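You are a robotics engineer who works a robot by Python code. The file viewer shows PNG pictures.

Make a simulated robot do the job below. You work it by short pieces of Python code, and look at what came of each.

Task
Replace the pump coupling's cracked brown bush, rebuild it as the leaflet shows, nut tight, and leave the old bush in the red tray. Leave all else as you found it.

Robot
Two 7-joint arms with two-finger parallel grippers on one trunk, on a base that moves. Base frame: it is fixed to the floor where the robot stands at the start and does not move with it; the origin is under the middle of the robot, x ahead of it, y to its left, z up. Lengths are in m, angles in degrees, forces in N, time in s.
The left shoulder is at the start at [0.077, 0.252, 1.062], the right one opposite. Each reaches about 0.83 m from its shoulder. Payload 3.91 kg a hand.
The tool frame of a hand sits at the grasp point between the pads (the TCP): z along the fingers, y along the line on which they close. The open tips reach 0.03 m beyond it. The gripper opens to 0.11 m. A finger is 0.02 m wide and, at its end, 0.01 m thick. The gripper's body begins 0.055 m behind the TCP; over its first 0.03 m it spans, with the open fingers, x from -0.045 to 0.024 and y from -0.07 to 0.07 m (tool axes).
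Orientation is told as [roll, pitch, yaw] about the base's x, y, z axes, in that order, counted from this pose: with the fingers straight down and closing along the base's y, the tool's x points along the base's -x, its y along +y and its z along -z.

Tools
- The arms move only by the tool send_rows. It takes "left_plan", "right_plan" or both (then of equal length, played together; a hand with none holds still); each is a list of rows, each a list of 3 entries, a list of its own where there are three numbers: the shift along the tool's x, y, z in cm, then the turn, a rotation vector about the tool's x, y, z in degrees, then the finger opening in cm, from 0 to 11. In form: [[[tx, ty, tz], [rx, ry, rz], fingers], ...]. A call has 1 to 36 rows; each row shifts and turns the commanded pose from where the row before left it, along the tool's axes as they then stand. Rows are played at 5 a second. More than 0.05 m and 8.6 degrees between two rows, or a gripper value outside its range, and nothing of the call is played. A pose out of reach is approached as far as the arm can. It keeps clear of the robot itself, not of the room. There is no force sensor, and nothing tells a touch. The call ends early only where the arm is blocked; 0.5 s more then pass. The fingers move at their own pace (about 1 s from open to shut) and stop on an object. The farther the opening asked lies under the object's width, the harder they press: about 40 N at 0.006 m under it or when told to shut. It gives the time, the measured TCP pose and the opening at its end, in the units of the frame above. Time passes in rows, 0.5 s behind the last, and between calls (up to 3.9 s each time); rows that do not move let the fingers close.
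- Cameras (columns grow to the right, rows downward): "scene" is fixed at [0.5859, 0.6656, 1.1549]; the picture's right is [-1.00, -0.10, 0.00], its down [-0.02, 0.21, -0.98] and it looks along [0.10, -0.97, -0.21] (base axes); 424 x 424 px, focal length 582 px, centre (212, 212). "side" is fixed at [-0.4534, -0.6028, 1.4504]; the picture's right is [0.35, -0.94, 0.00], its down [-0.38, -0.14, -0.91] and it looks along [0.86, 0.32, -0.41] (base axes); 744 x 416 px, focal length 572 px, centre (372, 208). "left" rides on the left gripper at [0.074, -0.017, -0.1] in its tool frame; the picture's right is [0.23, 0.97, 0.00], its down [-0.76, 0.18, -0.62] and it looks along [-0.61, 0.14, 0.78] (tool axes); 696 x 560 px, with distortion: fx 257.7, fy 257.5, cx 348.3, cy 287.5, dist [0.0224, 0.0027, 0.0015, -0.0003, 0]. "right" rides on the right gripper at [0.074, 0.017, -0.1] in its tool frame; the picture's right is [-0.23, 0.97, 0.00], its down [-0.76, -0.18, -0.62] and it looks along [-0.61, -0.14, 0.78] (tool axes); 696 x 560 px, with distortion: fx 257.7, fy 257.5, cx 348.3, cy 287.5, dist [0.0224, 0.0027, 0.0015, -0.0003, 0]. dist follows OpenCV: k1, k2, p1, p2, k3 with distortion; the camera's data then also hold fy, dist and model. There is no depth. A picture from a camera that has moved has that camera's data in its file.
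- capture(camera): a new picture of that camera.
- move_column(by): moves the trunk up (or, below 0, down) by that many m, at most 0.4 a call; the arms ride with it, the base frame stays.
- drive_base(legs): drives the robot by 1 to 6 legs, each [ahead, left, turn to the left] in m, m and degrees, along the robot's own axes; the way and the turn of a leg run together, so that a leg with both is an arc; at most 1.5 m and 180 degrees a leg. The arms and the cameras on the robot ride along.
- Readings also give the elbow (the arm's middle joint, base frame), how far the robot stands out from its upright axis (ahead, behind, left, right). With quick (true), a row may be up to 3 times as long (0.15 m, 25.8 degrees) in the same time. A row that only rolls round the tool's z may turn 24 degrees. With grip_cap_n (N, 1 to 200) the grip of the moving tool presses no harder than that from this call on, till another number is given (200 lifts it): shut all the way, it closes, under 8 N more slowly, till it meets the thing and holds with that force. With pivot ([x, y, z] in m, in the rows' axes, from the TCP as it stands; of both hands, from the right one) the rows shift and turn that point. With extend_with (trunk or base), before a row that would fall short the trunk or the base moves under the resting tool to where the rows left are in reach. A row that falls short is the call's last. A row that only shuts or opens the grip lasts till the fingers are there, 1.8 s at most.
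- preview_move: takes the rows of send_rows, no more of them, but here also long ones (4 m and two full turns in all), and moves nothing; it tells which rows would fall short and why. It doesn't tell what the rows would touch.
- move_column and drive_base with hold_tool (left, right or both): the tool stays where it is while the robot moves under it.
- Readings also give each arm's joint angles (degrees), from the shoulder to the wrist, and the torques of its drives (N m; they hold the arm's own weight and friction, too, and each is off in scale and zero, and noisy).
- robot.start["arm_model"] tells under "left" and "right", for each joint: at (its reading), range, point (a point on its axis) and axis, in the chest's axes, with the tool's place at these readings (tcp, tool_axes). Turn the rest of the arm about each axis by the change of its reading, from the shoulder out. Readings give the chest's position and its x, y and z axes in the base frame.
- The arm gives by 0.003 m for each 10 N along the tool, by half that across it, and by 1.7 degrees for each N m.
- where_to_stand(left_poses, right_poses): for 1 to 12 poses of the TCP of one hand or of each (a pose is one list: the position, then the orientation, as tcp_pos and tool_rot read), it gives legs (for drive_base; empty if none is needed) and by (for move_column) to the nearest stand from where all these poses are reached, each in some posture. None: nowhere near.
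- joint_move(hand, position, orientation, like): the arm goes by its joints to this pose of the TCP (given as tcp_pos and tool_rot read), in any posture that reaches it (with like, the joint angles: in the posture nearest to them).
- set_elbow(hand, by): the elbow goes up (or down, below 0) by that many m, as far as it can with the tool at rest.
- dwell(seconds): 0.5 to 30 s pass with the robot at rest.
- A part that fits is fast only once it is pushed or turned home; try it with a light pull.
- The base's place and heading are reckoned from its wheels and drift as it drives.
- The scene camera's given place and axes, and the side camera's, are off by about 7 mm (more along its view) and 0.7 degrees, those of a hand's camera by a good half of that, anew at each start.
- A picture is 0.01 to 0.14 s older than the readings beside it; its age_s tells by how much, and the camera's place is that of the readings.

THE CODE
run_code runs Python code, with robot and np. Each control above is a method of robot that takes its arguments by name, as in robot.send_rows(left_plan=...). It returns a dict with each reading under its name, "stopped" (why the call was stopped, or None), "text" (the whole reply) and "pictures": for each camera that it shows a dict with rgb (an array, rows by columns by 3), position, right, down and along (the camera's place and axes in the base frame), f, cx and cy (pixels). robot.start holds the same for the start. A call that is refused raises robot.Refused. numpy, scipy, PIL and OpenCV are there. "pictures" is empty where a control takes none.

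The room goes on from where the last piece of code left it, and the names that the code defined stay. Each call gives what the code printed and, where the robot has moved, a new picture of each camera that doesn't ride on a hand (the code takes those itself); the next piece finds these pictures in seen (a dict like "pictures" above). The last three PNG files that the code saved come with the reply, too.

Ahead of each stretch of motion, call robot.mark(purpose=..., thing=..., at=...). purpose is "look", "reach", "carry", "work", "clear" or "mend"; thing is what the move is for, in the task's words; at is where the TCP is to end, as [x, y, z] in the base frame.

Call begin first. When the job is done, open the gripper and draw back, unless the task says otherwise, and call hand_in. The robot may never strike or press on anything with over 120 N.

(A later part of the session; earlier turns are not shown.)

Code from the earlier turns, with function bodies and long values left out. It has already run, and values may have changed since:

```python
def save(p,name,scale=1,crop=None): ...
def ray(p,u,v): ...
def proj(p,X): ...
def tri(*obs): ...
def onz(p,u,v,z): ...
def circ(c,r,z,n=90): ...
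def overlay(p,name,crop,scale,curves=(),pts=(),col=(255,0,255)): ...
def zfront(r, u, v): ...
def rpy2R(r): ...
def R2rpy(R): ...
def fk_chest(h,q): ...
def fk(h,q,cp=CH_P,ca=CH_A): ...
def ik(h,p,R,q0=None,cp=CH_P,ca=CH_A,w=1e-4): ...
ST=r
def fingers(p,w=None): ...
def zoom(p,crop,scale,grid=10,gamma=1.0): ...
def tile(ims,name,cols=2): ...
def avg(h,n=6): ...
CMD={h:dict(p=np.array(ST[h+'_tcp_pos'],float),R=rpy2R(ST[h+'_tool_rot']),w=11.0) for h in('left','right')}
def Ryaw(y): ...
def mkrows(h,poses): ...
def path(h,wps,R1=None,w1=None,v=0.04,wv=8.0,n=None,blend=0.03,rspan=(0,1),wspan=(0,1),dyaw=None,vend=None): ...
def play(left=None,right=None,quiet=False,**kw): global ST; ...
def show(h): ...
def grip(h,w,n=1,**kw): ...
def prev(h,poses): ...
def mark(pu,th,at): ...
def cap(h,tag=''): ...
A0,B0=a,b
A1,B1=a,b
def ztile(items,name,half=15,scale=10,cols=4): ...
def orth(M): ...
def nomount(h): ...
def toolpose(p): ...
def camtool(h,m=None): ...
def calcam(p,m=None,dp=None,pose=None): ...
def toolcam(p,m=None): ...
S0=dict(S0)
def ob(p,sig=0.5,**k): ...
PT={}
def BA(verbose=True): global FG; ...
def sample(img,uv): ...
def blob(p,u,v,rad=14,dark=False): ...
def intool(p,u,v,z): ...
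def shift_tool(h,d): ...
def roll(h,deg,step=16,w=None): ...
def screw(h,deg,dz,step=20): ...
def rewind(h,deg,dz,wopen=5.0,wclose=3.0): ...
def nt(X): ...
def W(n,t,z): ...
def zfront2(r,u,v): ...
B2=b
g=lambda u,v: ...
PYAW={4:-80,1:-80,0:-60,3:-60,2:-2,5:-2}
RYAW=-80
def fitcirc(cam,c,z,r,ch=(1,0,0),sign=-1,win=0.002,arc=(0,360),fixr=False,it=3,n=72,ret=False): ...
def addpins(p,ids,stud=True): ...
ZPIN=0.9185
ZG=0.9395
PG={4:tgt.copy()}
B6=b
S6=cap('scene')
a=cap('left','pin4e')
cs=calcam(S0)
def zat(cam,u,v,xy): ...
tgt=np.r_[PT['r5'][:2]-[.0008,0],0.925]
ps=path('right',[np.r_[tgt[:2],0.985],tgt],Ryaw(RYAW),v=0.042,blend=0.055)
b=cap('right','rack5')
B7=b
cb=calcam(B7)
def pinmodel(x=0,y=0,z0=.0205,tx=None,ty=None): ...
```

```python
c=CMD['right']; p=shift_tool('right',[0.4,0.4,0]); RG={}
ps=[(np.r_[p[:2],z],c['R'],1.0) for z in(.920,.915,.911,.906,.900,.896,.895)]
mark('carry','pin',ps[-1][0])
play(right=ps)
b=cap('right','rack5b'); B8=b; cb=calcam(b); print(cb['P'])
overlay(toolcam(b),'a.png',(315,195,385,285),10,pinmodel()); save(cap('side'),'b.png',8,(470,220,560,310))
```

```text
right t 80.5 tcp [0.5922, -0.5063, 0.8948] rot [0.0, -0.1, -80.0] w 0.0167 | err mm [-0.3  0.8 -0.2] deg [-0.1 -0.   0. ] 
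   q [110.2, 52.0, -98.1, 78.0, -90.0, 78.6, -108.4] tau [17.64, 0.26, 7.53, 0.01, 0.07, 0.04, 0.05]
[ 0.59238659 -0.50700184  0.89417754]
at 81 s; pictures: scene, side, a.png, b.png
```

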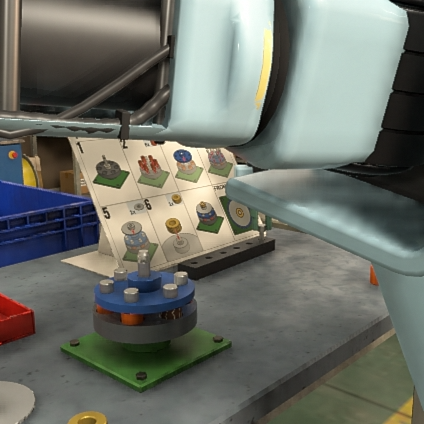

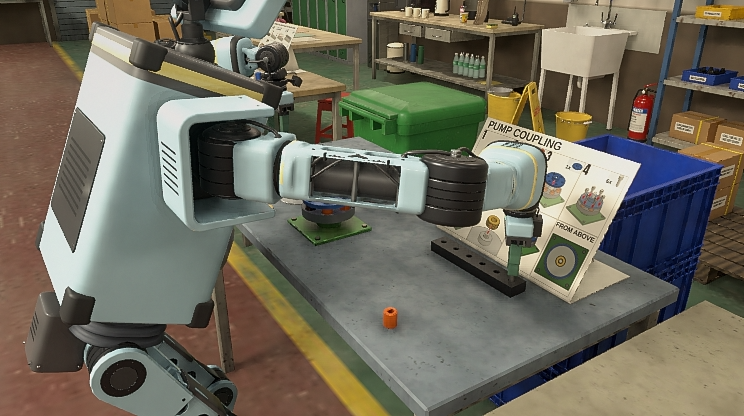

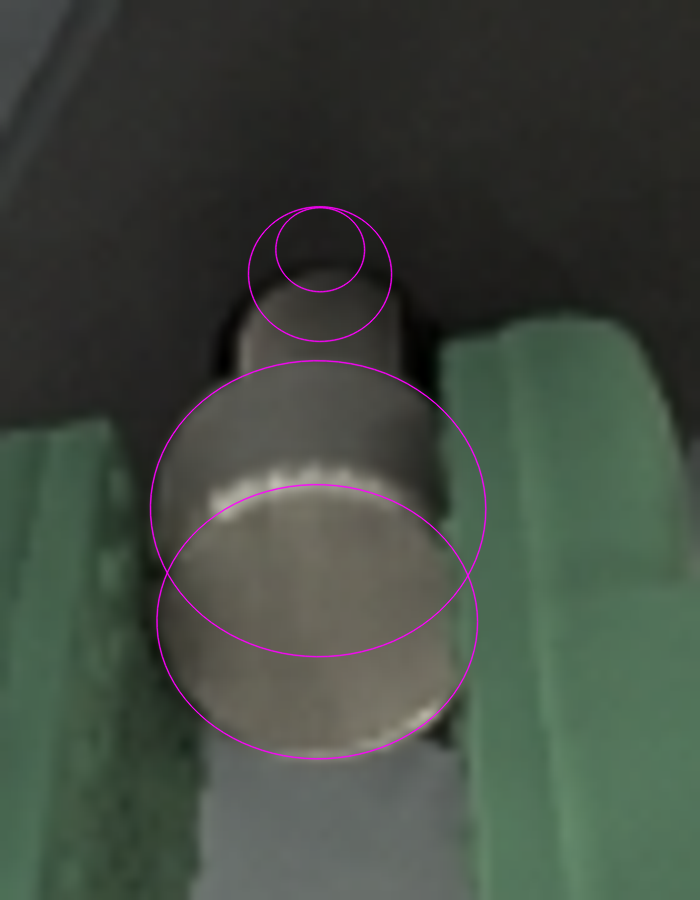

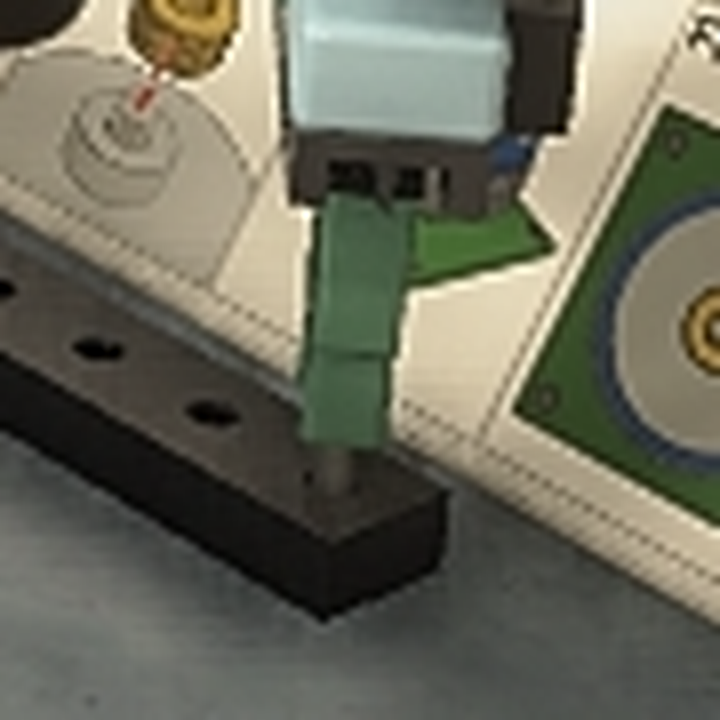

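```python
OFFR=np.array([0.0011,-0.0001])   # actual minus commanded at the coupling
def topin(i,zc=1.0,zg=ZG):
    c=CMD['right']; p0=c['p'].copy(); tgt=np.r_[PT[f'p{i}'][:2]-OFFR,zg]
    near=i in(3,4,5)
    mark('reach','pin',tgt)
    play(right=path('right',[np.r_[p0[:2],0.965],np.r_[tgt[:2],zc+(0 if near else .012)],tgt],Ryaw(PYAW[i]),3.2,v=0.042,blend=[0.045,0.03 if near else 0.025],rspan=(.15,.8))[:-1]+[(tgt+[0,0,.003],Ryaw(PYAW[i]),3.2),(tgt,Ryaw(PYAW[i]),3.2)])
    b=cap('right',f'pin{i}b'); cb=calcam(b)
    X,r_,q_=fitcirc(cb,PT[f'p{i}'],ZPIN,.0088,win=.0025); d=cb['R'].T@(X-cb['P'])*1e3
    print('pin',i,'in tool',d.round(2),round(r_*1e3,2),round(q_,2),'seen at',((X-PT[f'p{i}'])*1e3).round(1))
    return b,d
c=CMD['right']; RG[5]=c['p'].copy()
mark('clear','pin',c['p']+[0,0,.05])
play(right=[(c['p'],c['R'],3.2)],quiet=True)
B9=cap('right','rack5c'); RREL={5:B9}
b,d=topin(3)
overlay(toolcam(B9),'a.png',(305,195,395,285),10,pinmodel())
overlay(toolcam(b),'b.png',(305,195,395,285),10,pinmodel()[:2])
save(cap('side'),'c.png',8,(470,220,560,310))
```

```text
right t 85.3 tcp [0.779, -0.0582, 0.9396] rot [-0.2, 0.2, -60.0] w 0.0315 | err mm [1.  0.8 0.1] deg [0.1 0.3 0. ] 
   q [114.6, -2.0, -96.9, 78.7, -87.9, 83.5, -73.9] tau [18.25, -0.7, 7.49, -0.45, 0.03, -0.06, 0.02]
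pin 3 in tool [-0.39 -0.34 19.93] 9.02 0.89 seen at [ 0.  -0.3  0.1]
at 85 s; pictures: scene, side, a.png, b.png, c.png
```

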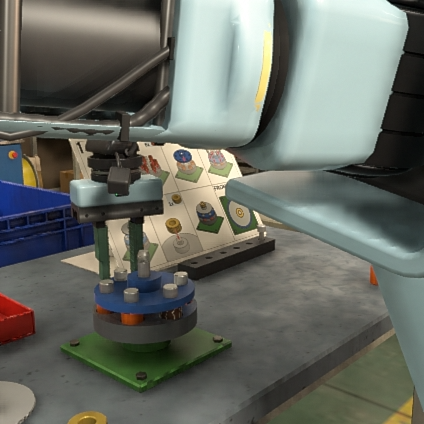

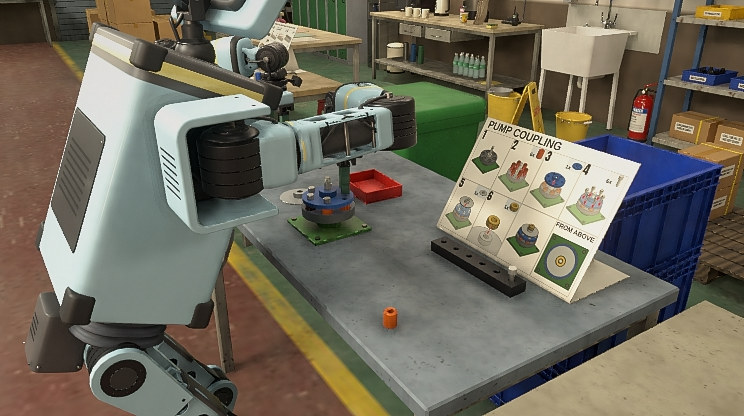

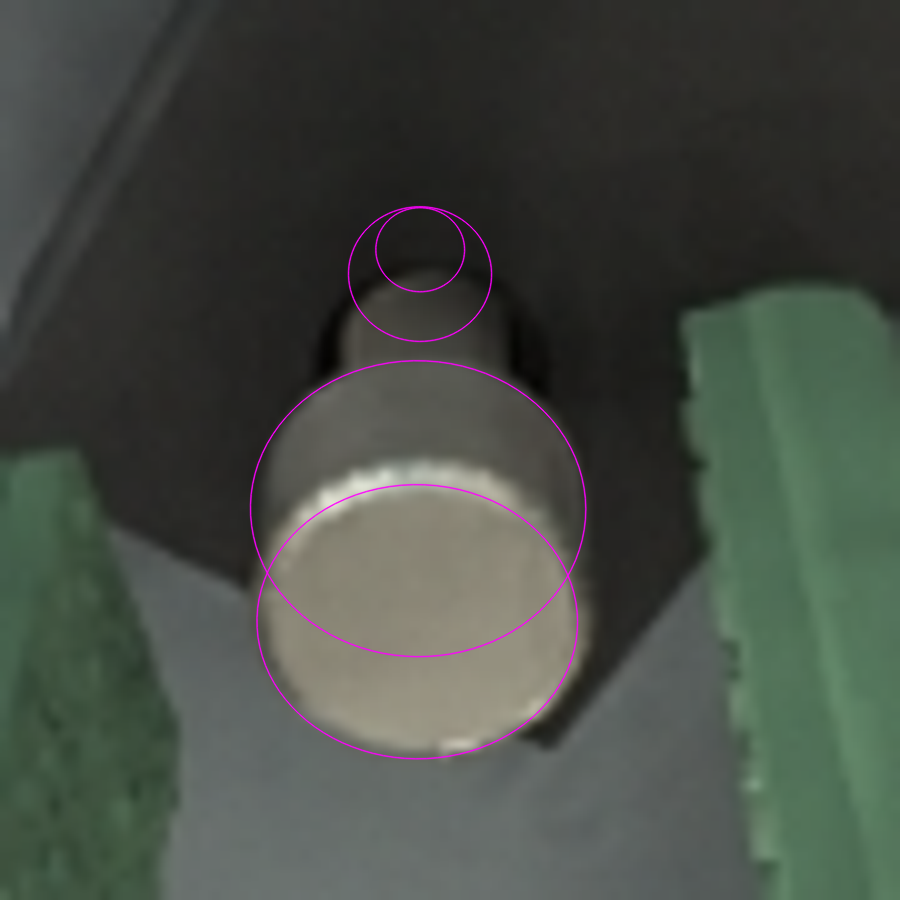

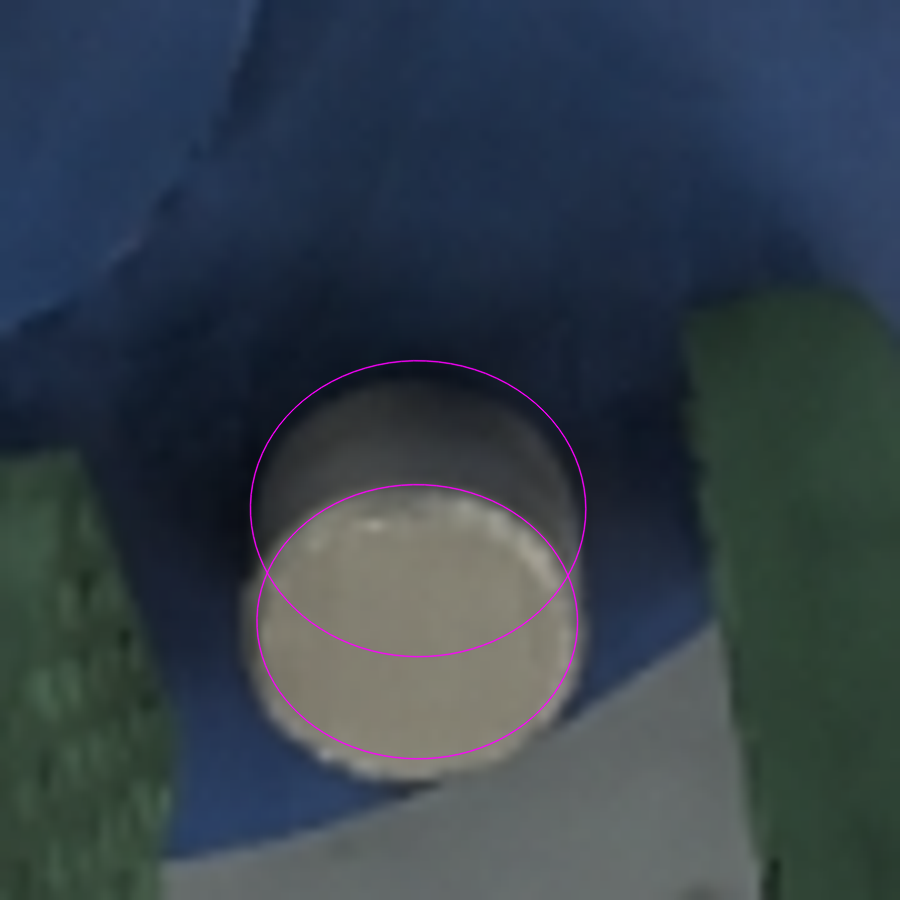

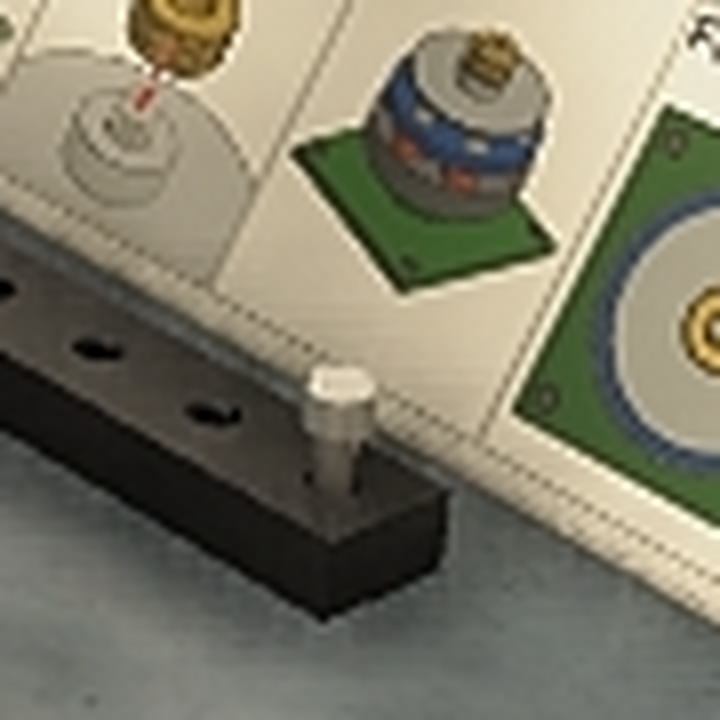

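```python
def tipfit(b,zt=.0645):
    X,r_,q_=fitcirc(toolcam(b),[0.0003,0],zt,.005,ch=(1,1,1),sign=0,win=.002,arc=(-80,80),fixr=True,n=32); return X[:2]*1e3,q_
print('ref tip',tipfit(B7),tipfit(B6))
def pullpin(i,d,k):
    c=CMD['right']; dd=np.array([d[0],d[1],0]); dd[np.abs(dd)<0.4]=0
    tgt=shift_tool('right',dd); PG[i]=tgt.copy()
    mark('work','pin',tgt+[0,0,.04])
    play(right=([(tgt,c['R'],2.4)] if np.any(dd) else [])+[(tgt,c['R'],1.0)],quiet=True)
    assert 0.0155<ST['right_gripper_width']<0.018, ST['right_gripper_width']
    hov=np.r_[PT[f'r{k}'][:2]-OFFK,0.926]
    zc=1.015 if i in(3,4,5) else 1.045
    mark('carry','pin',hov)
    up=[(tgt+[0,0,z],c['R'],1.0) for z in(.004,.014,.028)]
    sav=dict(CMD['right']); CMD['right'].update(p=up[-1][0])
    rest=path('right',[np.r_[tgt[:2],zc],np.r_[hov[:2],0.99],hov],Ryaw(RYAW),v=0.042,blend=[zc-0.985,0.05],rspan=(.15,.85))
    CMD['right'].update(sav)
    play(right=up+rest)
    b=cap('right',f'rack{k}'); cb=calcam(b)
    h=cb['R'].T@(PT[f'r{k}']-cb['P'])*1e3
    X,r_,q_=fitcirc(cb,PT[f'r{k}'],PT[f'r{k}'][2],.0063,ch=(1,1,1),sign=1,win=.002,arc=(0,200),fixr=True)
    hv=cb['R'].T@(X-cb['P'])*1e3; t,qt=tipfit(b)
    print('hole by pose',h.round(2),'by picture',hv.round(2),round(q_,2),'tip',t.round(2),round(qt,2))
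    return b,h,hv,t
OFFK=np.array([0.0002,0.0])
b,h,hv,t=pullpin(3,d,4)
overlay(toolcam(b),'a.png',(305,185,395,285),10,pinmodel()+[circ(h[:2]*1e-3,.007,h[2]*1e-3)])
```

```text
ref tip (array([0.64850642, 0.22842684]), np.float64(0.96875)) (array([0.4591741 , 0.27333896]), np.float64(0.90625))
right t 89.9 tcp [0.6177, -0.4742, 0.9272] rot [0.0, 0.1, -79.9] w 0.0167 | err mm [-0.1 -1.6  1.2] deg [0.1 0.  0.1] 
   q [113.3, 49.2, -97.6, 81.4, -89.0, 82.0, -102.7] tau [18.25, -0.72, 7.63, -0.19, -0.01, -0.08, 0.08]
hole by pose [1.120e+00 4.000e-02 8.244e+01] by picture [ 1.55 -0.49 82.45] 0.83 tip [-0.76  0.06] 1.0
at 90 s; pictures: scene, side, a.png
```

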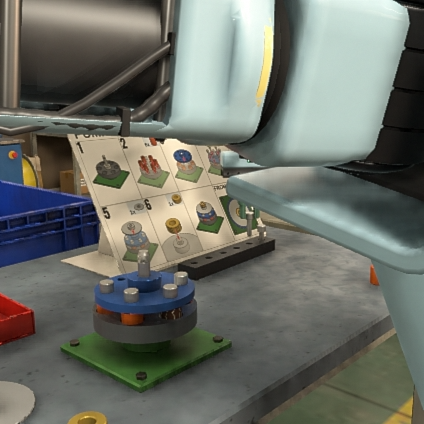

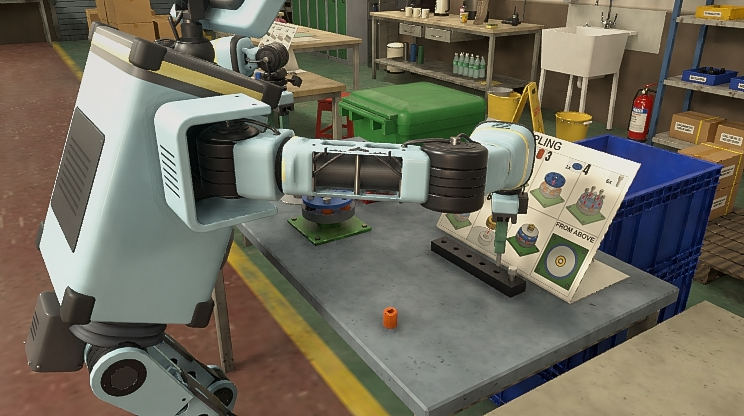

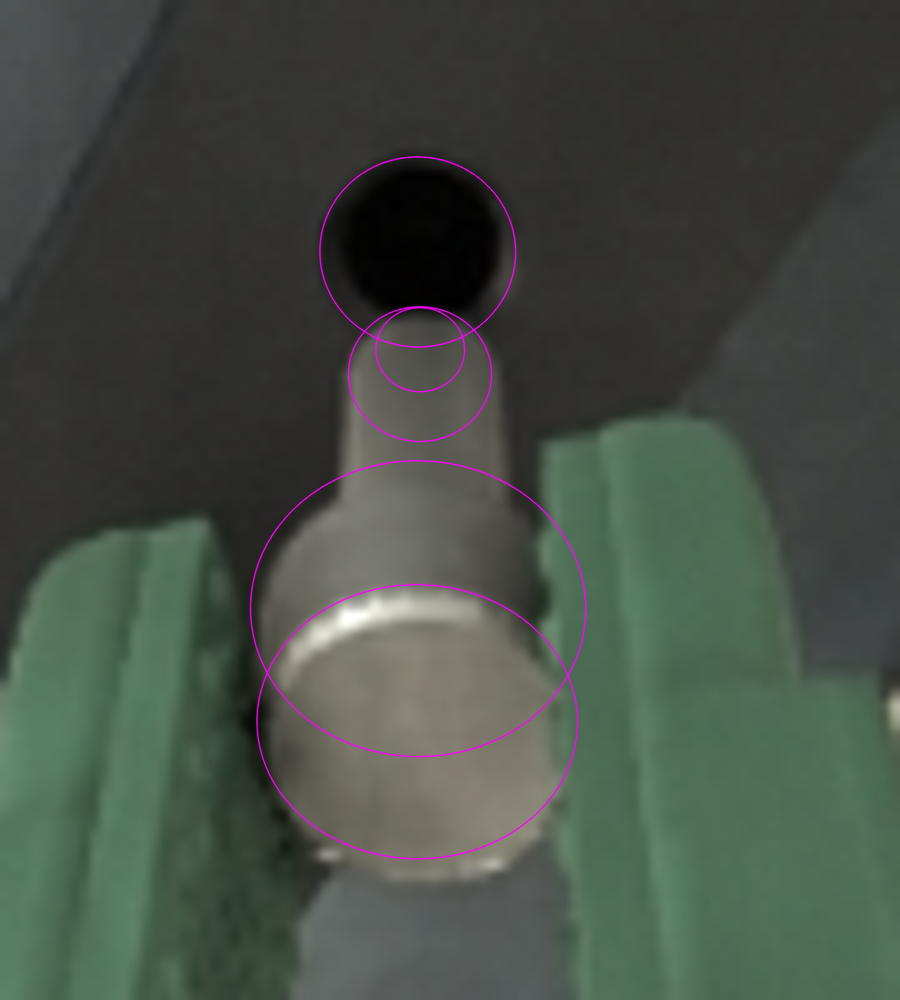

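```python
def rackpin(k,h,hv,t):
    c=CMD['right']; e=np.array([(h[0]+hv[0])/2-0.2-t[0],(h[1]+hv[1])/2+0.3-t[1],0])*0.9
    assert np.linalg.norm(e)<4,e
    p=shift_tool('right',e)
    ps=[(np.r_[p[:2],z],c['R'],1.0) for z in(.921,.915,.910,.904,.898,.895)]
    mark('carry','pin',ps[-1][0])
    play(right=ps,quiet=True)
    b=cap('right',f'rack{k}b'); P=calcam(b)['P']; print('corr',e.round(1),'in rack at',P.round(4),'err',((P-c['p'])*1e3).round(1))
    assert P[2]<0.898
    RG[k]=c['p'].copy()
    mark('clear','pin',c['p']+[0,0,.05])
    play(right=[(c['p'],c['R'],3.2)],quiet=True)
    RREL[k]=cap('right',f'rack{k}c')
    return b
b1=rackpin(4,h,hv,t)
b,d=topin(5)
tile([zoom(x,(300,185,400,285),5) for x in (b1,RREL[4],b)],'a.png',3)
```

```text
corr [1.7 0.  0. ] in rack at [ 0.6157 -0.4719  0.8945] err [-1.8 -1.  -0.5]
right t 96.4 tcp [0.6975, -0.0503, 0.9407] rot [0.1, 0.4, -2.3] w 0.0317 | err mm [ 1.6 -2.2  1.2] deg [ 0.1  0.4 -0.3] 
   q [115.3, 6.4, -96.6, 101.3, -89.9, 83.6, -117.5] tau [17.37, -0.15, 8.12, 0.14, 0.1, -0.08, -0.01]
pin 5 in tool [ 0.13  1.48 21.48] 8.25 0.72 seen at [ 0.5 -0.2 -0.3]
at 96 s; pictures: scene, side, a.png
```

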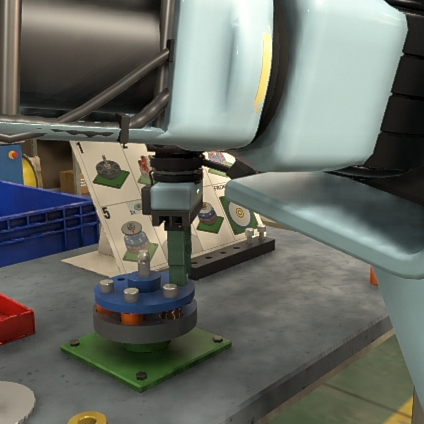

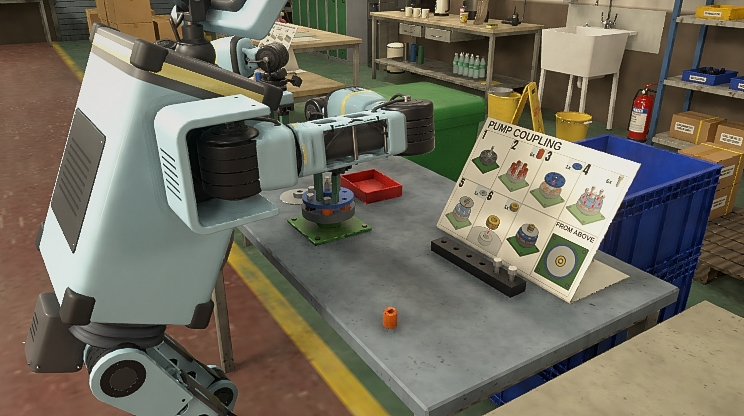

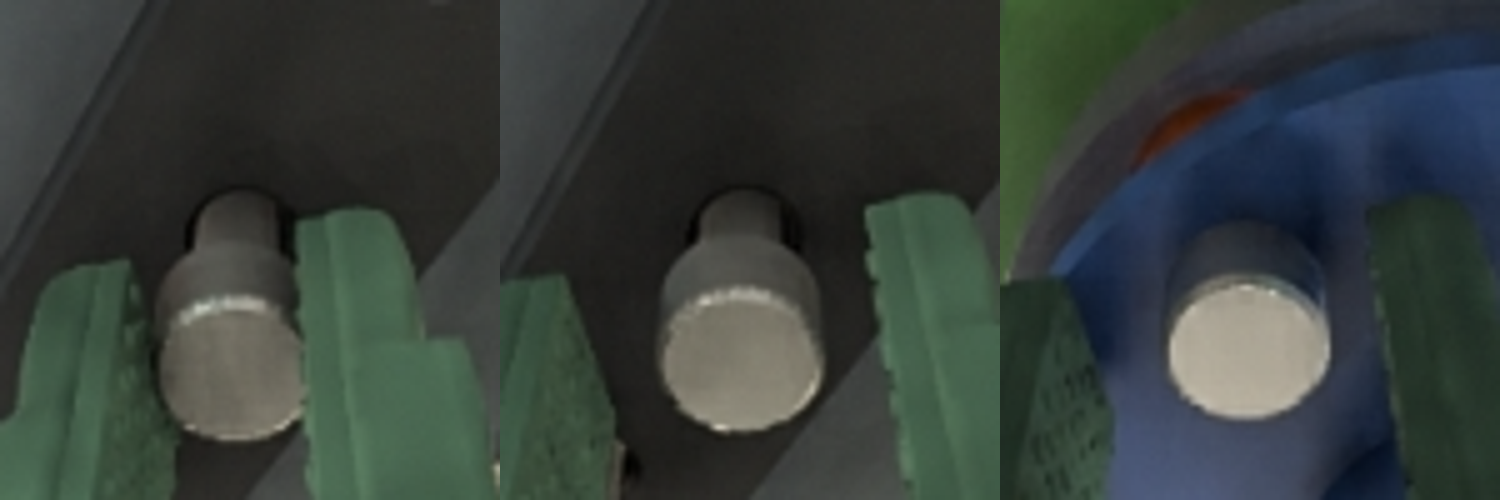

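```python
def pullpin2(i,d,k):
    if d[2]>20.9:
        _st=shift_tool
        globals()['shift_tool']=lambda h,dd:_st(h,[dd[0],dd[1],d[2]-20.3])
        try: return pullpin(i,d,k)
        finally: globals()['shift_tool']=_st
    return pullpin(i,d,k)
b0,h,hv,t=pullpin2(5,d,3)
b1=rackpin(3,h,hv,t)
b,d=topin(0)
tile([zoom(x,(300,185,400,285),5) for x in (b0,b1,RREL[3],b)],'a.png',2)
```

```text
right t 101.2 tcp [0.6409, -0.4391, 0.9256] rot [-0.3, -0.2, -80.1] w 0.0167 | err mm [-0.3 -0.9 -0.4] deg [-0.2  0.3 -0.1] 
   q [113.7, 45.4, -97.9, 83.5, -89.6, 82.1, -96.5] tau [18.79, -0.08, 7.65, -0.27, 0.0, -0.1, 0.03]
hole by pose [ 1.04  0.59 80.47] by picture [ 0.69  1.18 80.46] 0.5 tip [0.73 0.33] 0.97
corr [-0.1  0.8  0. ] in rack at [ 0.6421 -0.4396  0.8946] err [ 0.1 -1.5 -0.4]
right t 107.0 tcp [0.7035, -0.0008, 0.9386] rot [-0.1, 0.0, -60.3] w 0.0316 | err mm [ 1.4 -0.2 -0.9] deg [-0.   0.1 -0.3] 
   q [115.9, -1.4, -97.8, 97.6, -89.1, 82.1, -55.5] tau [16.6, 0.2, 8.12, -0.16, -0.04, -0.13, 0.01]
pin 0 in tool [ 0.31 -0.46 19.66] 9.05 0.83 seen at [ 0.2  0.4 -0.2]
at 107 s; pictures: scene, side, a.png
```

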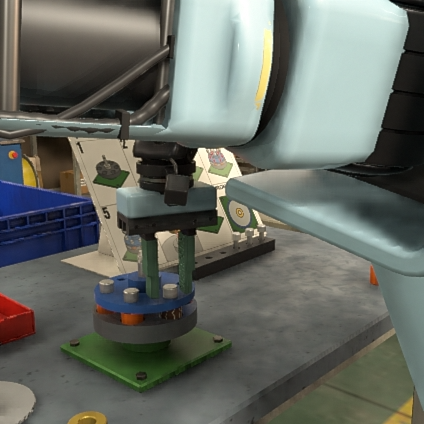

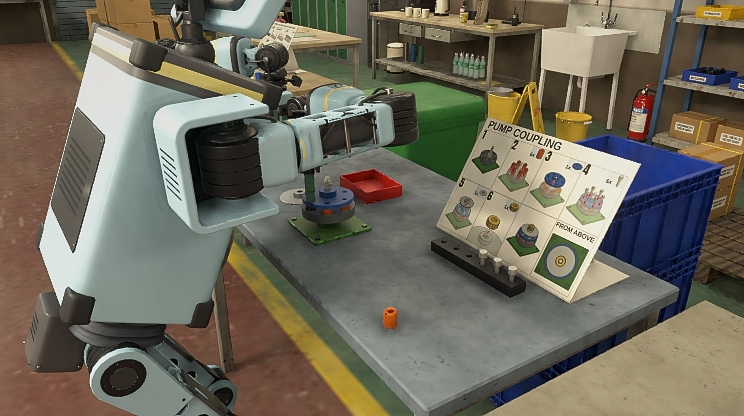

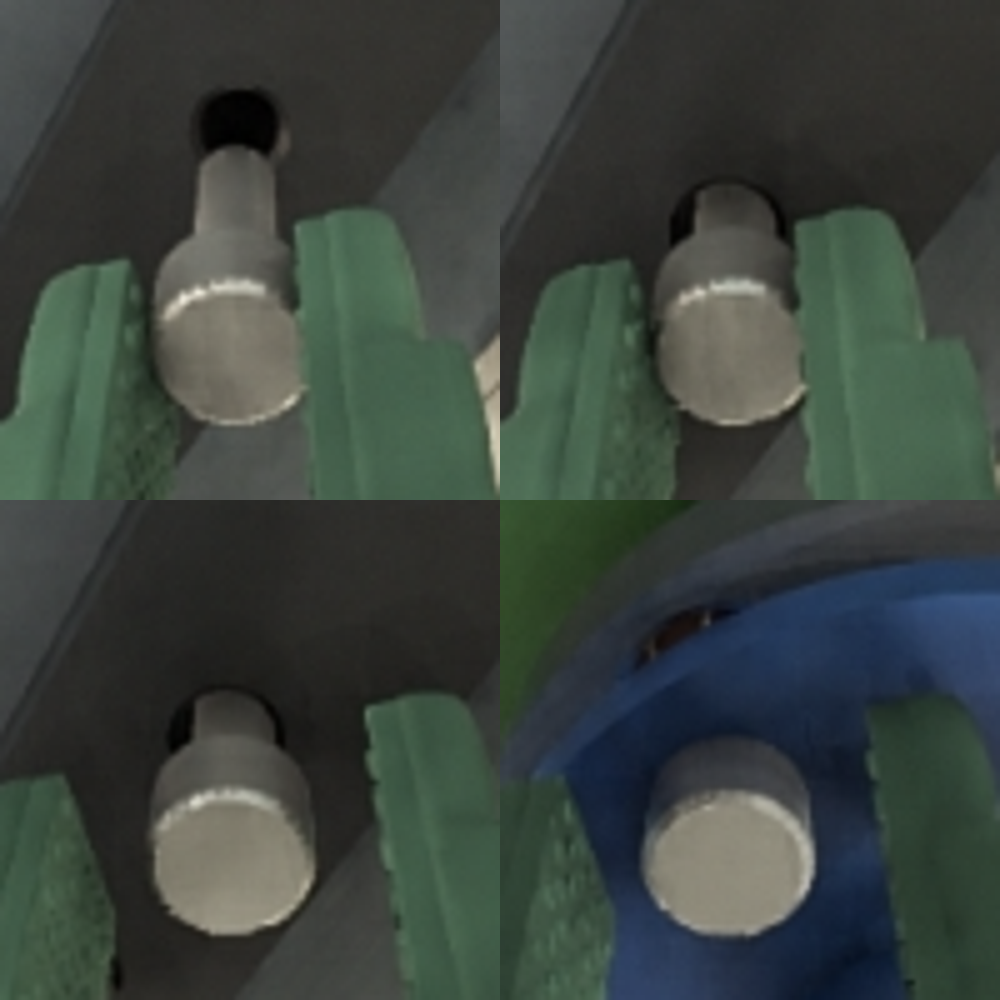

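```python
b0,h,hv,t=pullpin2(0,d,2)
b1=rackpin(2,h,hv,t)
b,d=topin(2)
tile([zoom(x,(300,185,400,285),5) for x in (b0,b1,RREL[2],b)],'a.png',2)
```

```text
right t 112.0 tcp [0.6658, -0.4045, 0.925] rot [0.0, 0.1, -80.1] w 0.0163 | err mm [-0.  -0.7 -1. ] deg [ 0.1  0.  -0.1] 
   q [112.6, 41.3, -95.9, 84.3, -90.4, 83.0, -91.5] tau [19.05, -0.68, 8.18, -0.12, 0.0, -0.16, 0.04]
hole by pose [ 0.99  0.2  80.26] by picture [ 0.21 -0.73 80.25] 0.64 tip [-0.7   0.13] 0.97
corr [ 1.  -0.1  0. ] in rack at [ 0.6653 -0.4035  0.8916] err [-0.3 -0.7 -3.4]
right t 118.2 tcp [0.7837, -0.0124, 0.9383] rot [0.2, 0.1, -2.2] w 0.0318 | err mm [-0.6 -1.2 -1.2] deg [ 0.2  0.1 -0.2] 
   q [112.7, -8.3, -95.0, 75.2, -89.8, 84.9, -129.0] tau [17.84, -0.53, 7.61, 0.12, -0.02, -0.11, 0.02]
pin 2 in tool [-0.81  0.32 19.67] 8.21 0.97 seen at [ 0.2 -0.5 -0.9]
at 118 s; pictures: scene, side, a.png
```

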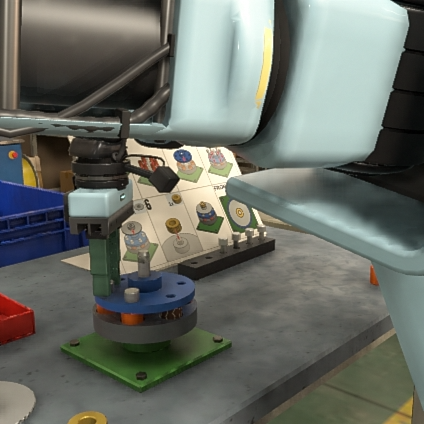

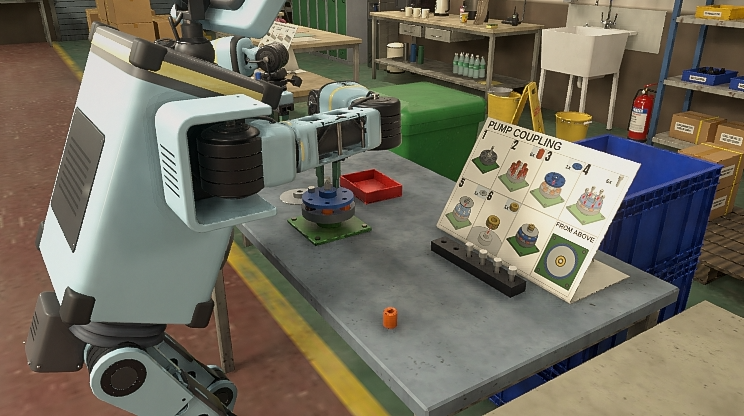

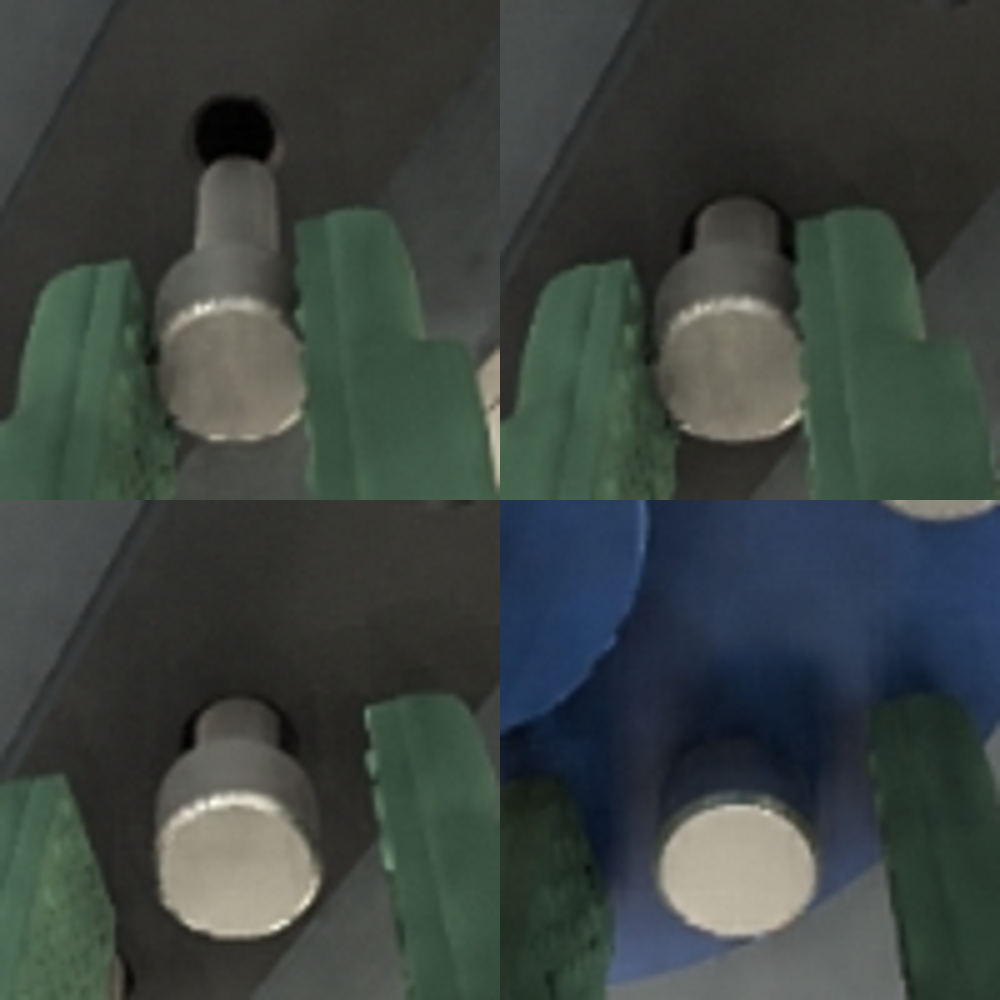

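```python
b0,h,hv,t=pullpin2(2,d,1)
b1=rackpin(1,h,hv,t)
b,d=topin(1); B10=b
tile([zoom(x,(300,185,400,285),5) for x in (b0,b1,RREL[1],b)],'a.png',2)
```

```text
right t 123.4 tcp [0.6888, -0.3696, 0.9245] rot [-0.1, 0.2, -80.1] w 0.0163 | err mm [-1.6  0.1 -1.5] deg [ 0.2  0.1 -0.1] 
   q [112.6, 36.5, -96.2, 83.8, -90.3, 82.9, -87.0] tau [19.69, -0.69, 7.96, -0.55, 0.02, 0.0, 0.06]
hole by pose [ 0.15  1.34 80.23] by picture [ 0.29  1.25 80.23] 0.67 tip [ 0.65 -0.12] 1.0
corr [-0.6  1.5  0. ] in rack at [ 0.6912 -0.3699  0.8944] err [-0.9  0.1 -0.6]
right t 129.3 tcp [0.7483, 0.0173, 0.9375] rot [-0.3, 0.1, -80.2] w 0.0317 | err mm [ 1.8 -0.4 -2. ] deg [ 0.   0.3 -0.2] 
   q [114.7, -8.3, -96.9, 84.3, -88.2, 83.2, -42.1] tau [16.51, -1.02, 7.46, -0.62, -0.01, -0.13, -0.06]
pin 1 in tool [-0.12 -0.29 18.93] 8.67 0.72 seen at [ 0.9 -0.6 -0.2]
at 129 s; pictures: scene, side, a.png
```

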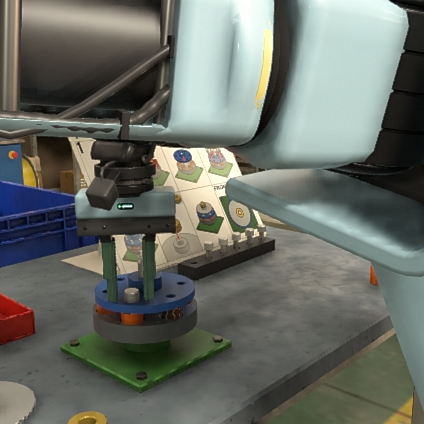

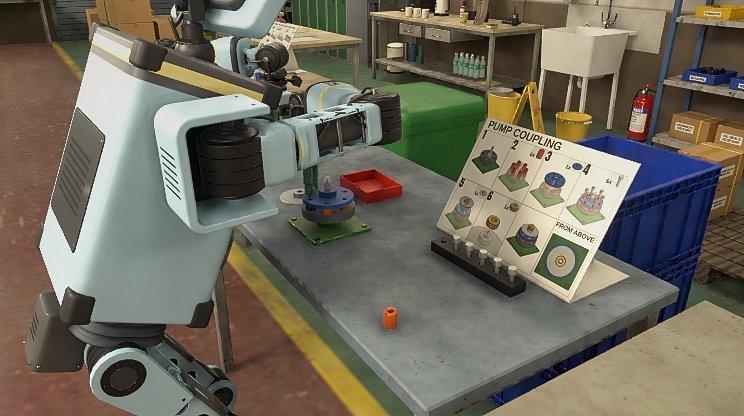

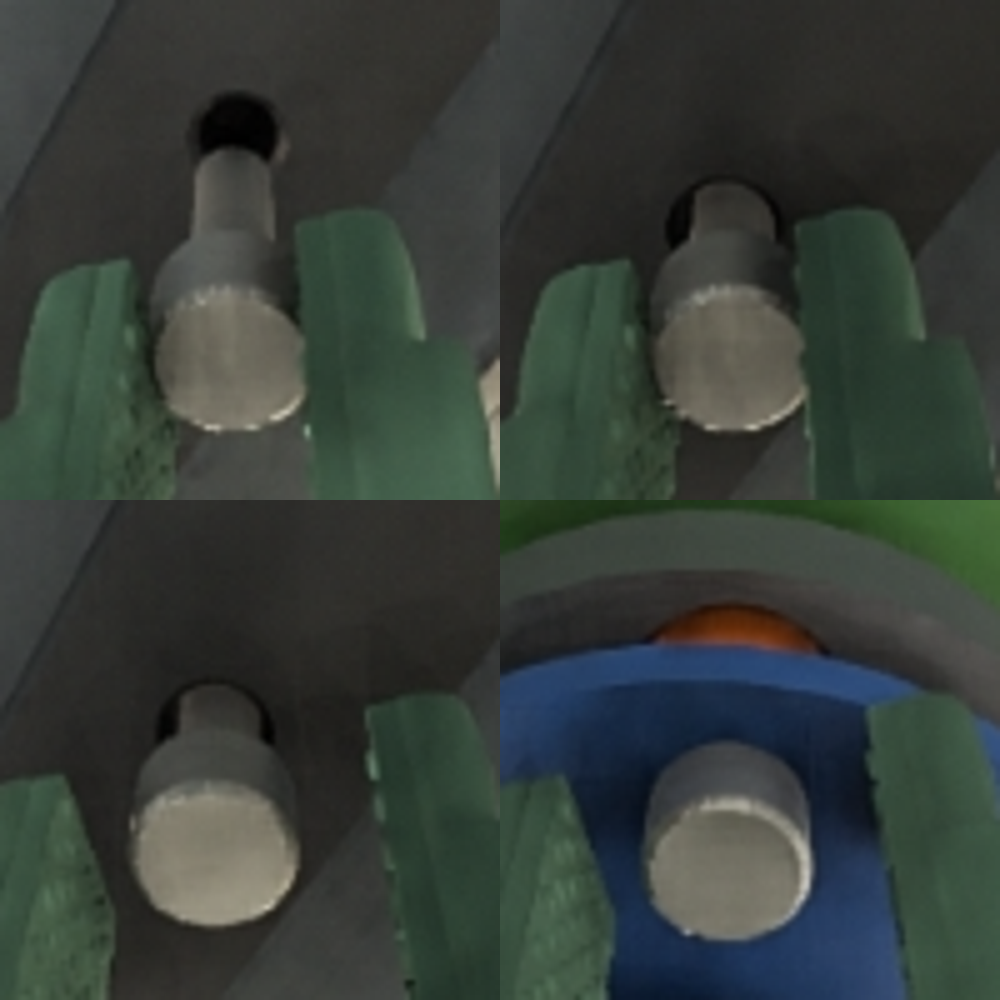

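```python
b0,h,hv,t=pullpin2(1,d,0)
b1=rackpin(0,h,hv,t)
tile([zoom(x,(300,185,400,285),5) for x in (b0,b1,RREL[0])],'a.png',3)
save(RREL[0],'b.png',1.5)
save(cap('scene'),'c.png',9,(85,240,205,340))
# tray corners
cA=calcam(A0); cB=calcam(B2); cC=calcam(A1)
print(tri((cA,170+814/4,180+341/4),(cC,973/1.5,138/1.5),(cB,430+790/4,60+690/4)))
zr=0.857
print([nt(onz(cC,u/1.5,v/1.5,zr)) for u,v in[(709,308),(787,405),(1010,277),(973,138)]])
print([nt(onz(cA,170+u/4,180+v/4,zr)) for u,v in[(521,267),(482,440),(748,498),(814,341)]])
print(ST['chest position'],ST['chest axes'])
```

```text
right t 133.4 tcp [0.7131, -0.3361, 0.9254] rot [-0.4, 0.1, -80.1] w 0.0168 | err mm [-1.1 -1.  -0.6] deg [ 0.   0.4 -0.1] 
   q [113.0, 31.2, -96.0, 82.4, -90.1, 83.5, -83.3] tau [19.87, -0.22, 7.79, 0.04, -0.01, -0.14, -0.02]
hole by pose [ 0.71  1.24 80.23] by picture [ 0.71  1.48 80.23] 0.58 tip [-0.91 -0.01] 1.0
corr [1.3 1.5 0. ] in rack at [ 0.716  -0.3344  0.893 ] err [ 0.5 -0.8 -2. ]
(array([1.0056, 0.054 , 0.8561]), [0.0009, 0.001, 0.0007])
[array([0.762, 0.466]), array([0.897, 0.458]), array([0.909, 0.613]), array([0.793, 0.622])]
[array([0.782, 0.466]), array([0.899, 0.457]), array([0.907, 0.614]), array([0.791, 0.62 ])]
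[0.3798, 0.1138, 1.1697] [[0.75, -0.5178, -0.4116], [0.5682, 0.8229, 0.0001], [0.3386, -0.2339, 0.9114]]
at 136 s; pictures: scene, side, a.png, b.png, c.png
```

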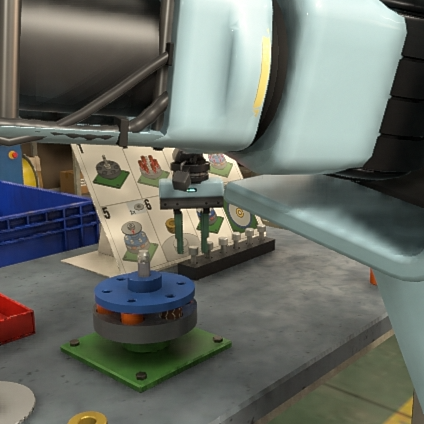

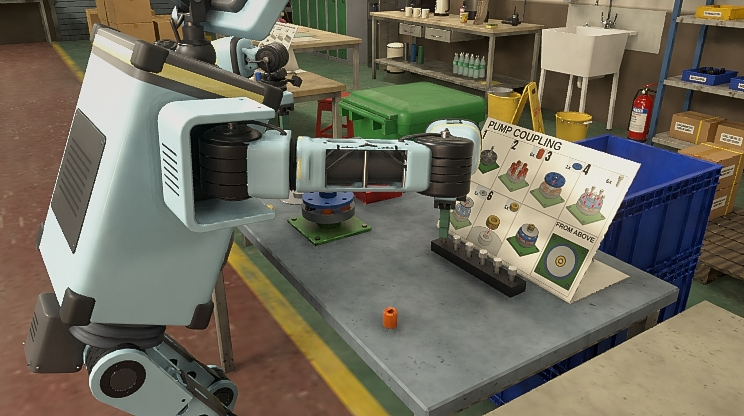

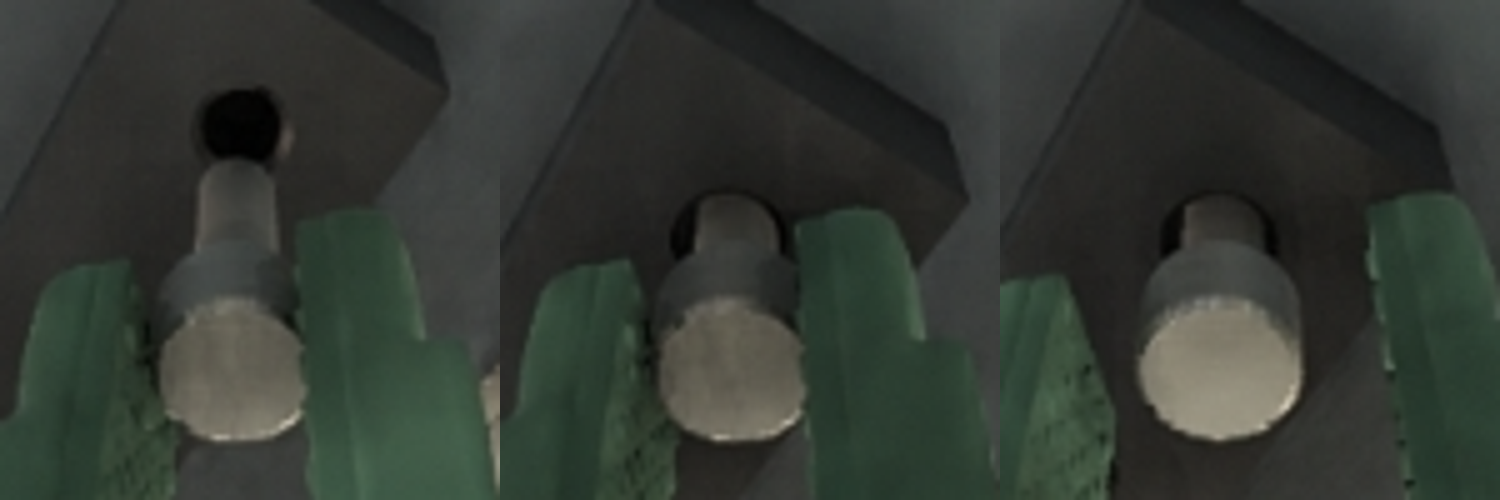

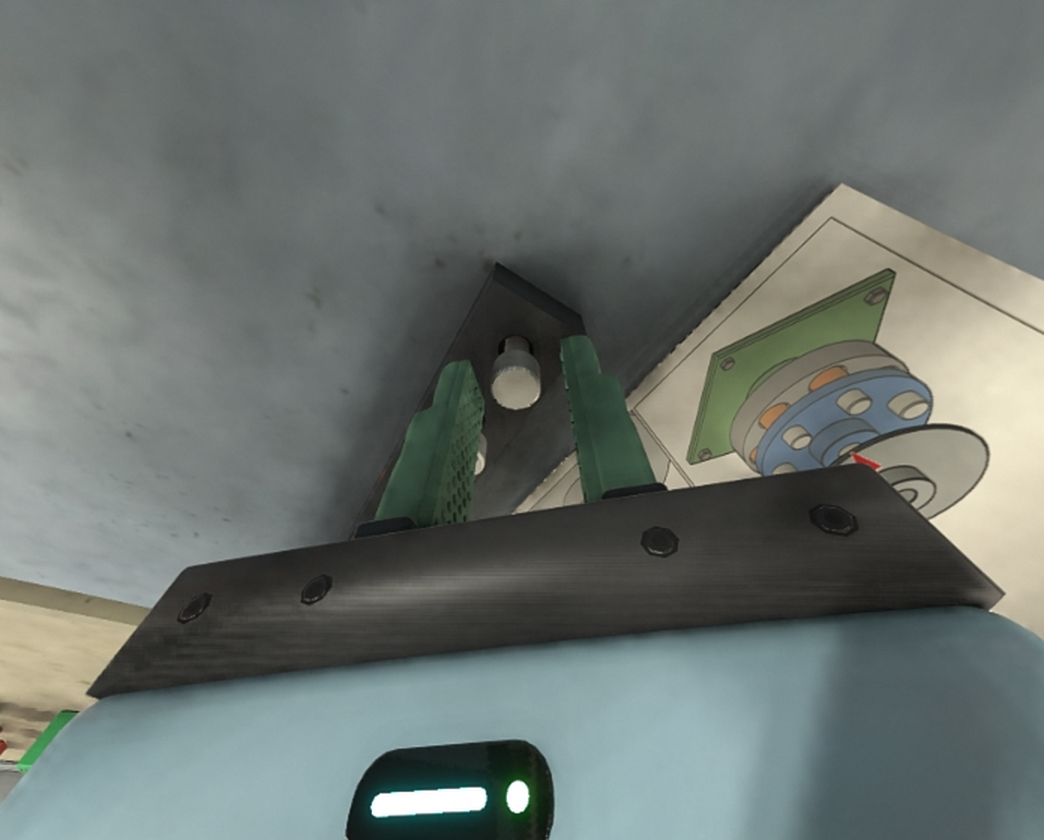

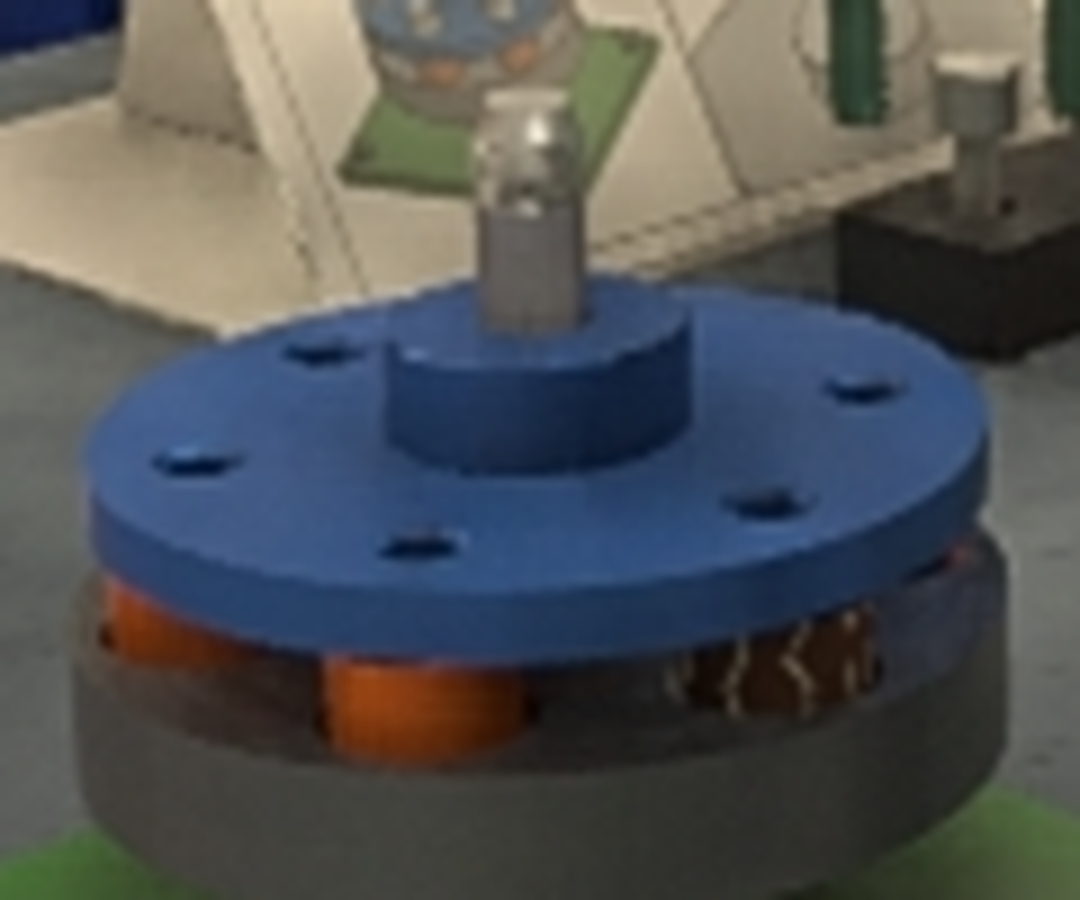

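```python
CH_P=np.array(ST['chest position']); CH_A=np.array(ST['chest axes']); q=ST['right_joint angles']
for n_,t_ in[(.815,.495),(.825,.505),(.84,.53)]:
    for z in(.865,.92):
        print(n_,t_,z,ik('right',W(n_,t_,z),Ryaw(-35),q,CH_P,CH_A)[:2])
c=CMD['right']
for n_,t_ in[(.815,.495),(.825,.505)]:
    prev('right',[(c['p']+[0,0,.1],c['R'],3),(np.r_[PT['p0'][:2],1.0],Ryaw(-38),3),(W(n_,t_,.95),Ryaw(-35),3),(W(n_,t_,.865),Ryaw(-35),3)])
```

```text
0.815 0.495 0.865 (array([ 103.,  -23.,  -90.,   28., -100.,   72., -128.]), 0.0408)
0.815 0.495 0.92 (array([ 108.,  -23.,  -90.,   29.,  -96.,   77., -127.]), 0.0372)
0.825 0.505 0.865 (array([ 103.,  -23.,  -90.,   28., -100.,   70., -128.]), 0.0488)
0.825 0.505 0.92 (array([ 108.,  -23.,  -90.,   29.,  -96.,   75., -127.]), 0.045)
0.84 0.53 0.865 (array([ 102.,  -23.,  -90.,   29., -101.,   67., -127.]), 0.0654)
0.84 0.53 0.92 (array([ 108.,  -23.,  -90.,   30.,  -96.,   71., -126.]), 0.0612)
right hand would fall short: row 3, 4 (row 3: the arm would meet the robot's body; short by 0.11 m and 1.0 degrees; no clear posture reaches the last pose from here; it does with the base 0.071 m ahead and 0.071 to the left and the trunk moved by -0.15; with extend_with the robot looks for a place from which the rows are in reach)
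right hand would fall short: row 3, 4 (row 3: the arm would meet the robot's body; short by 0.125 m and 1.0 degrees; no clear posture reaches the last pose from here; it does with the base 0.141 m ahead and 0.141 to the left; with extend_with the robot looks for a place from which the rows are in reach)
at 136 s; pictures: scene, side
```

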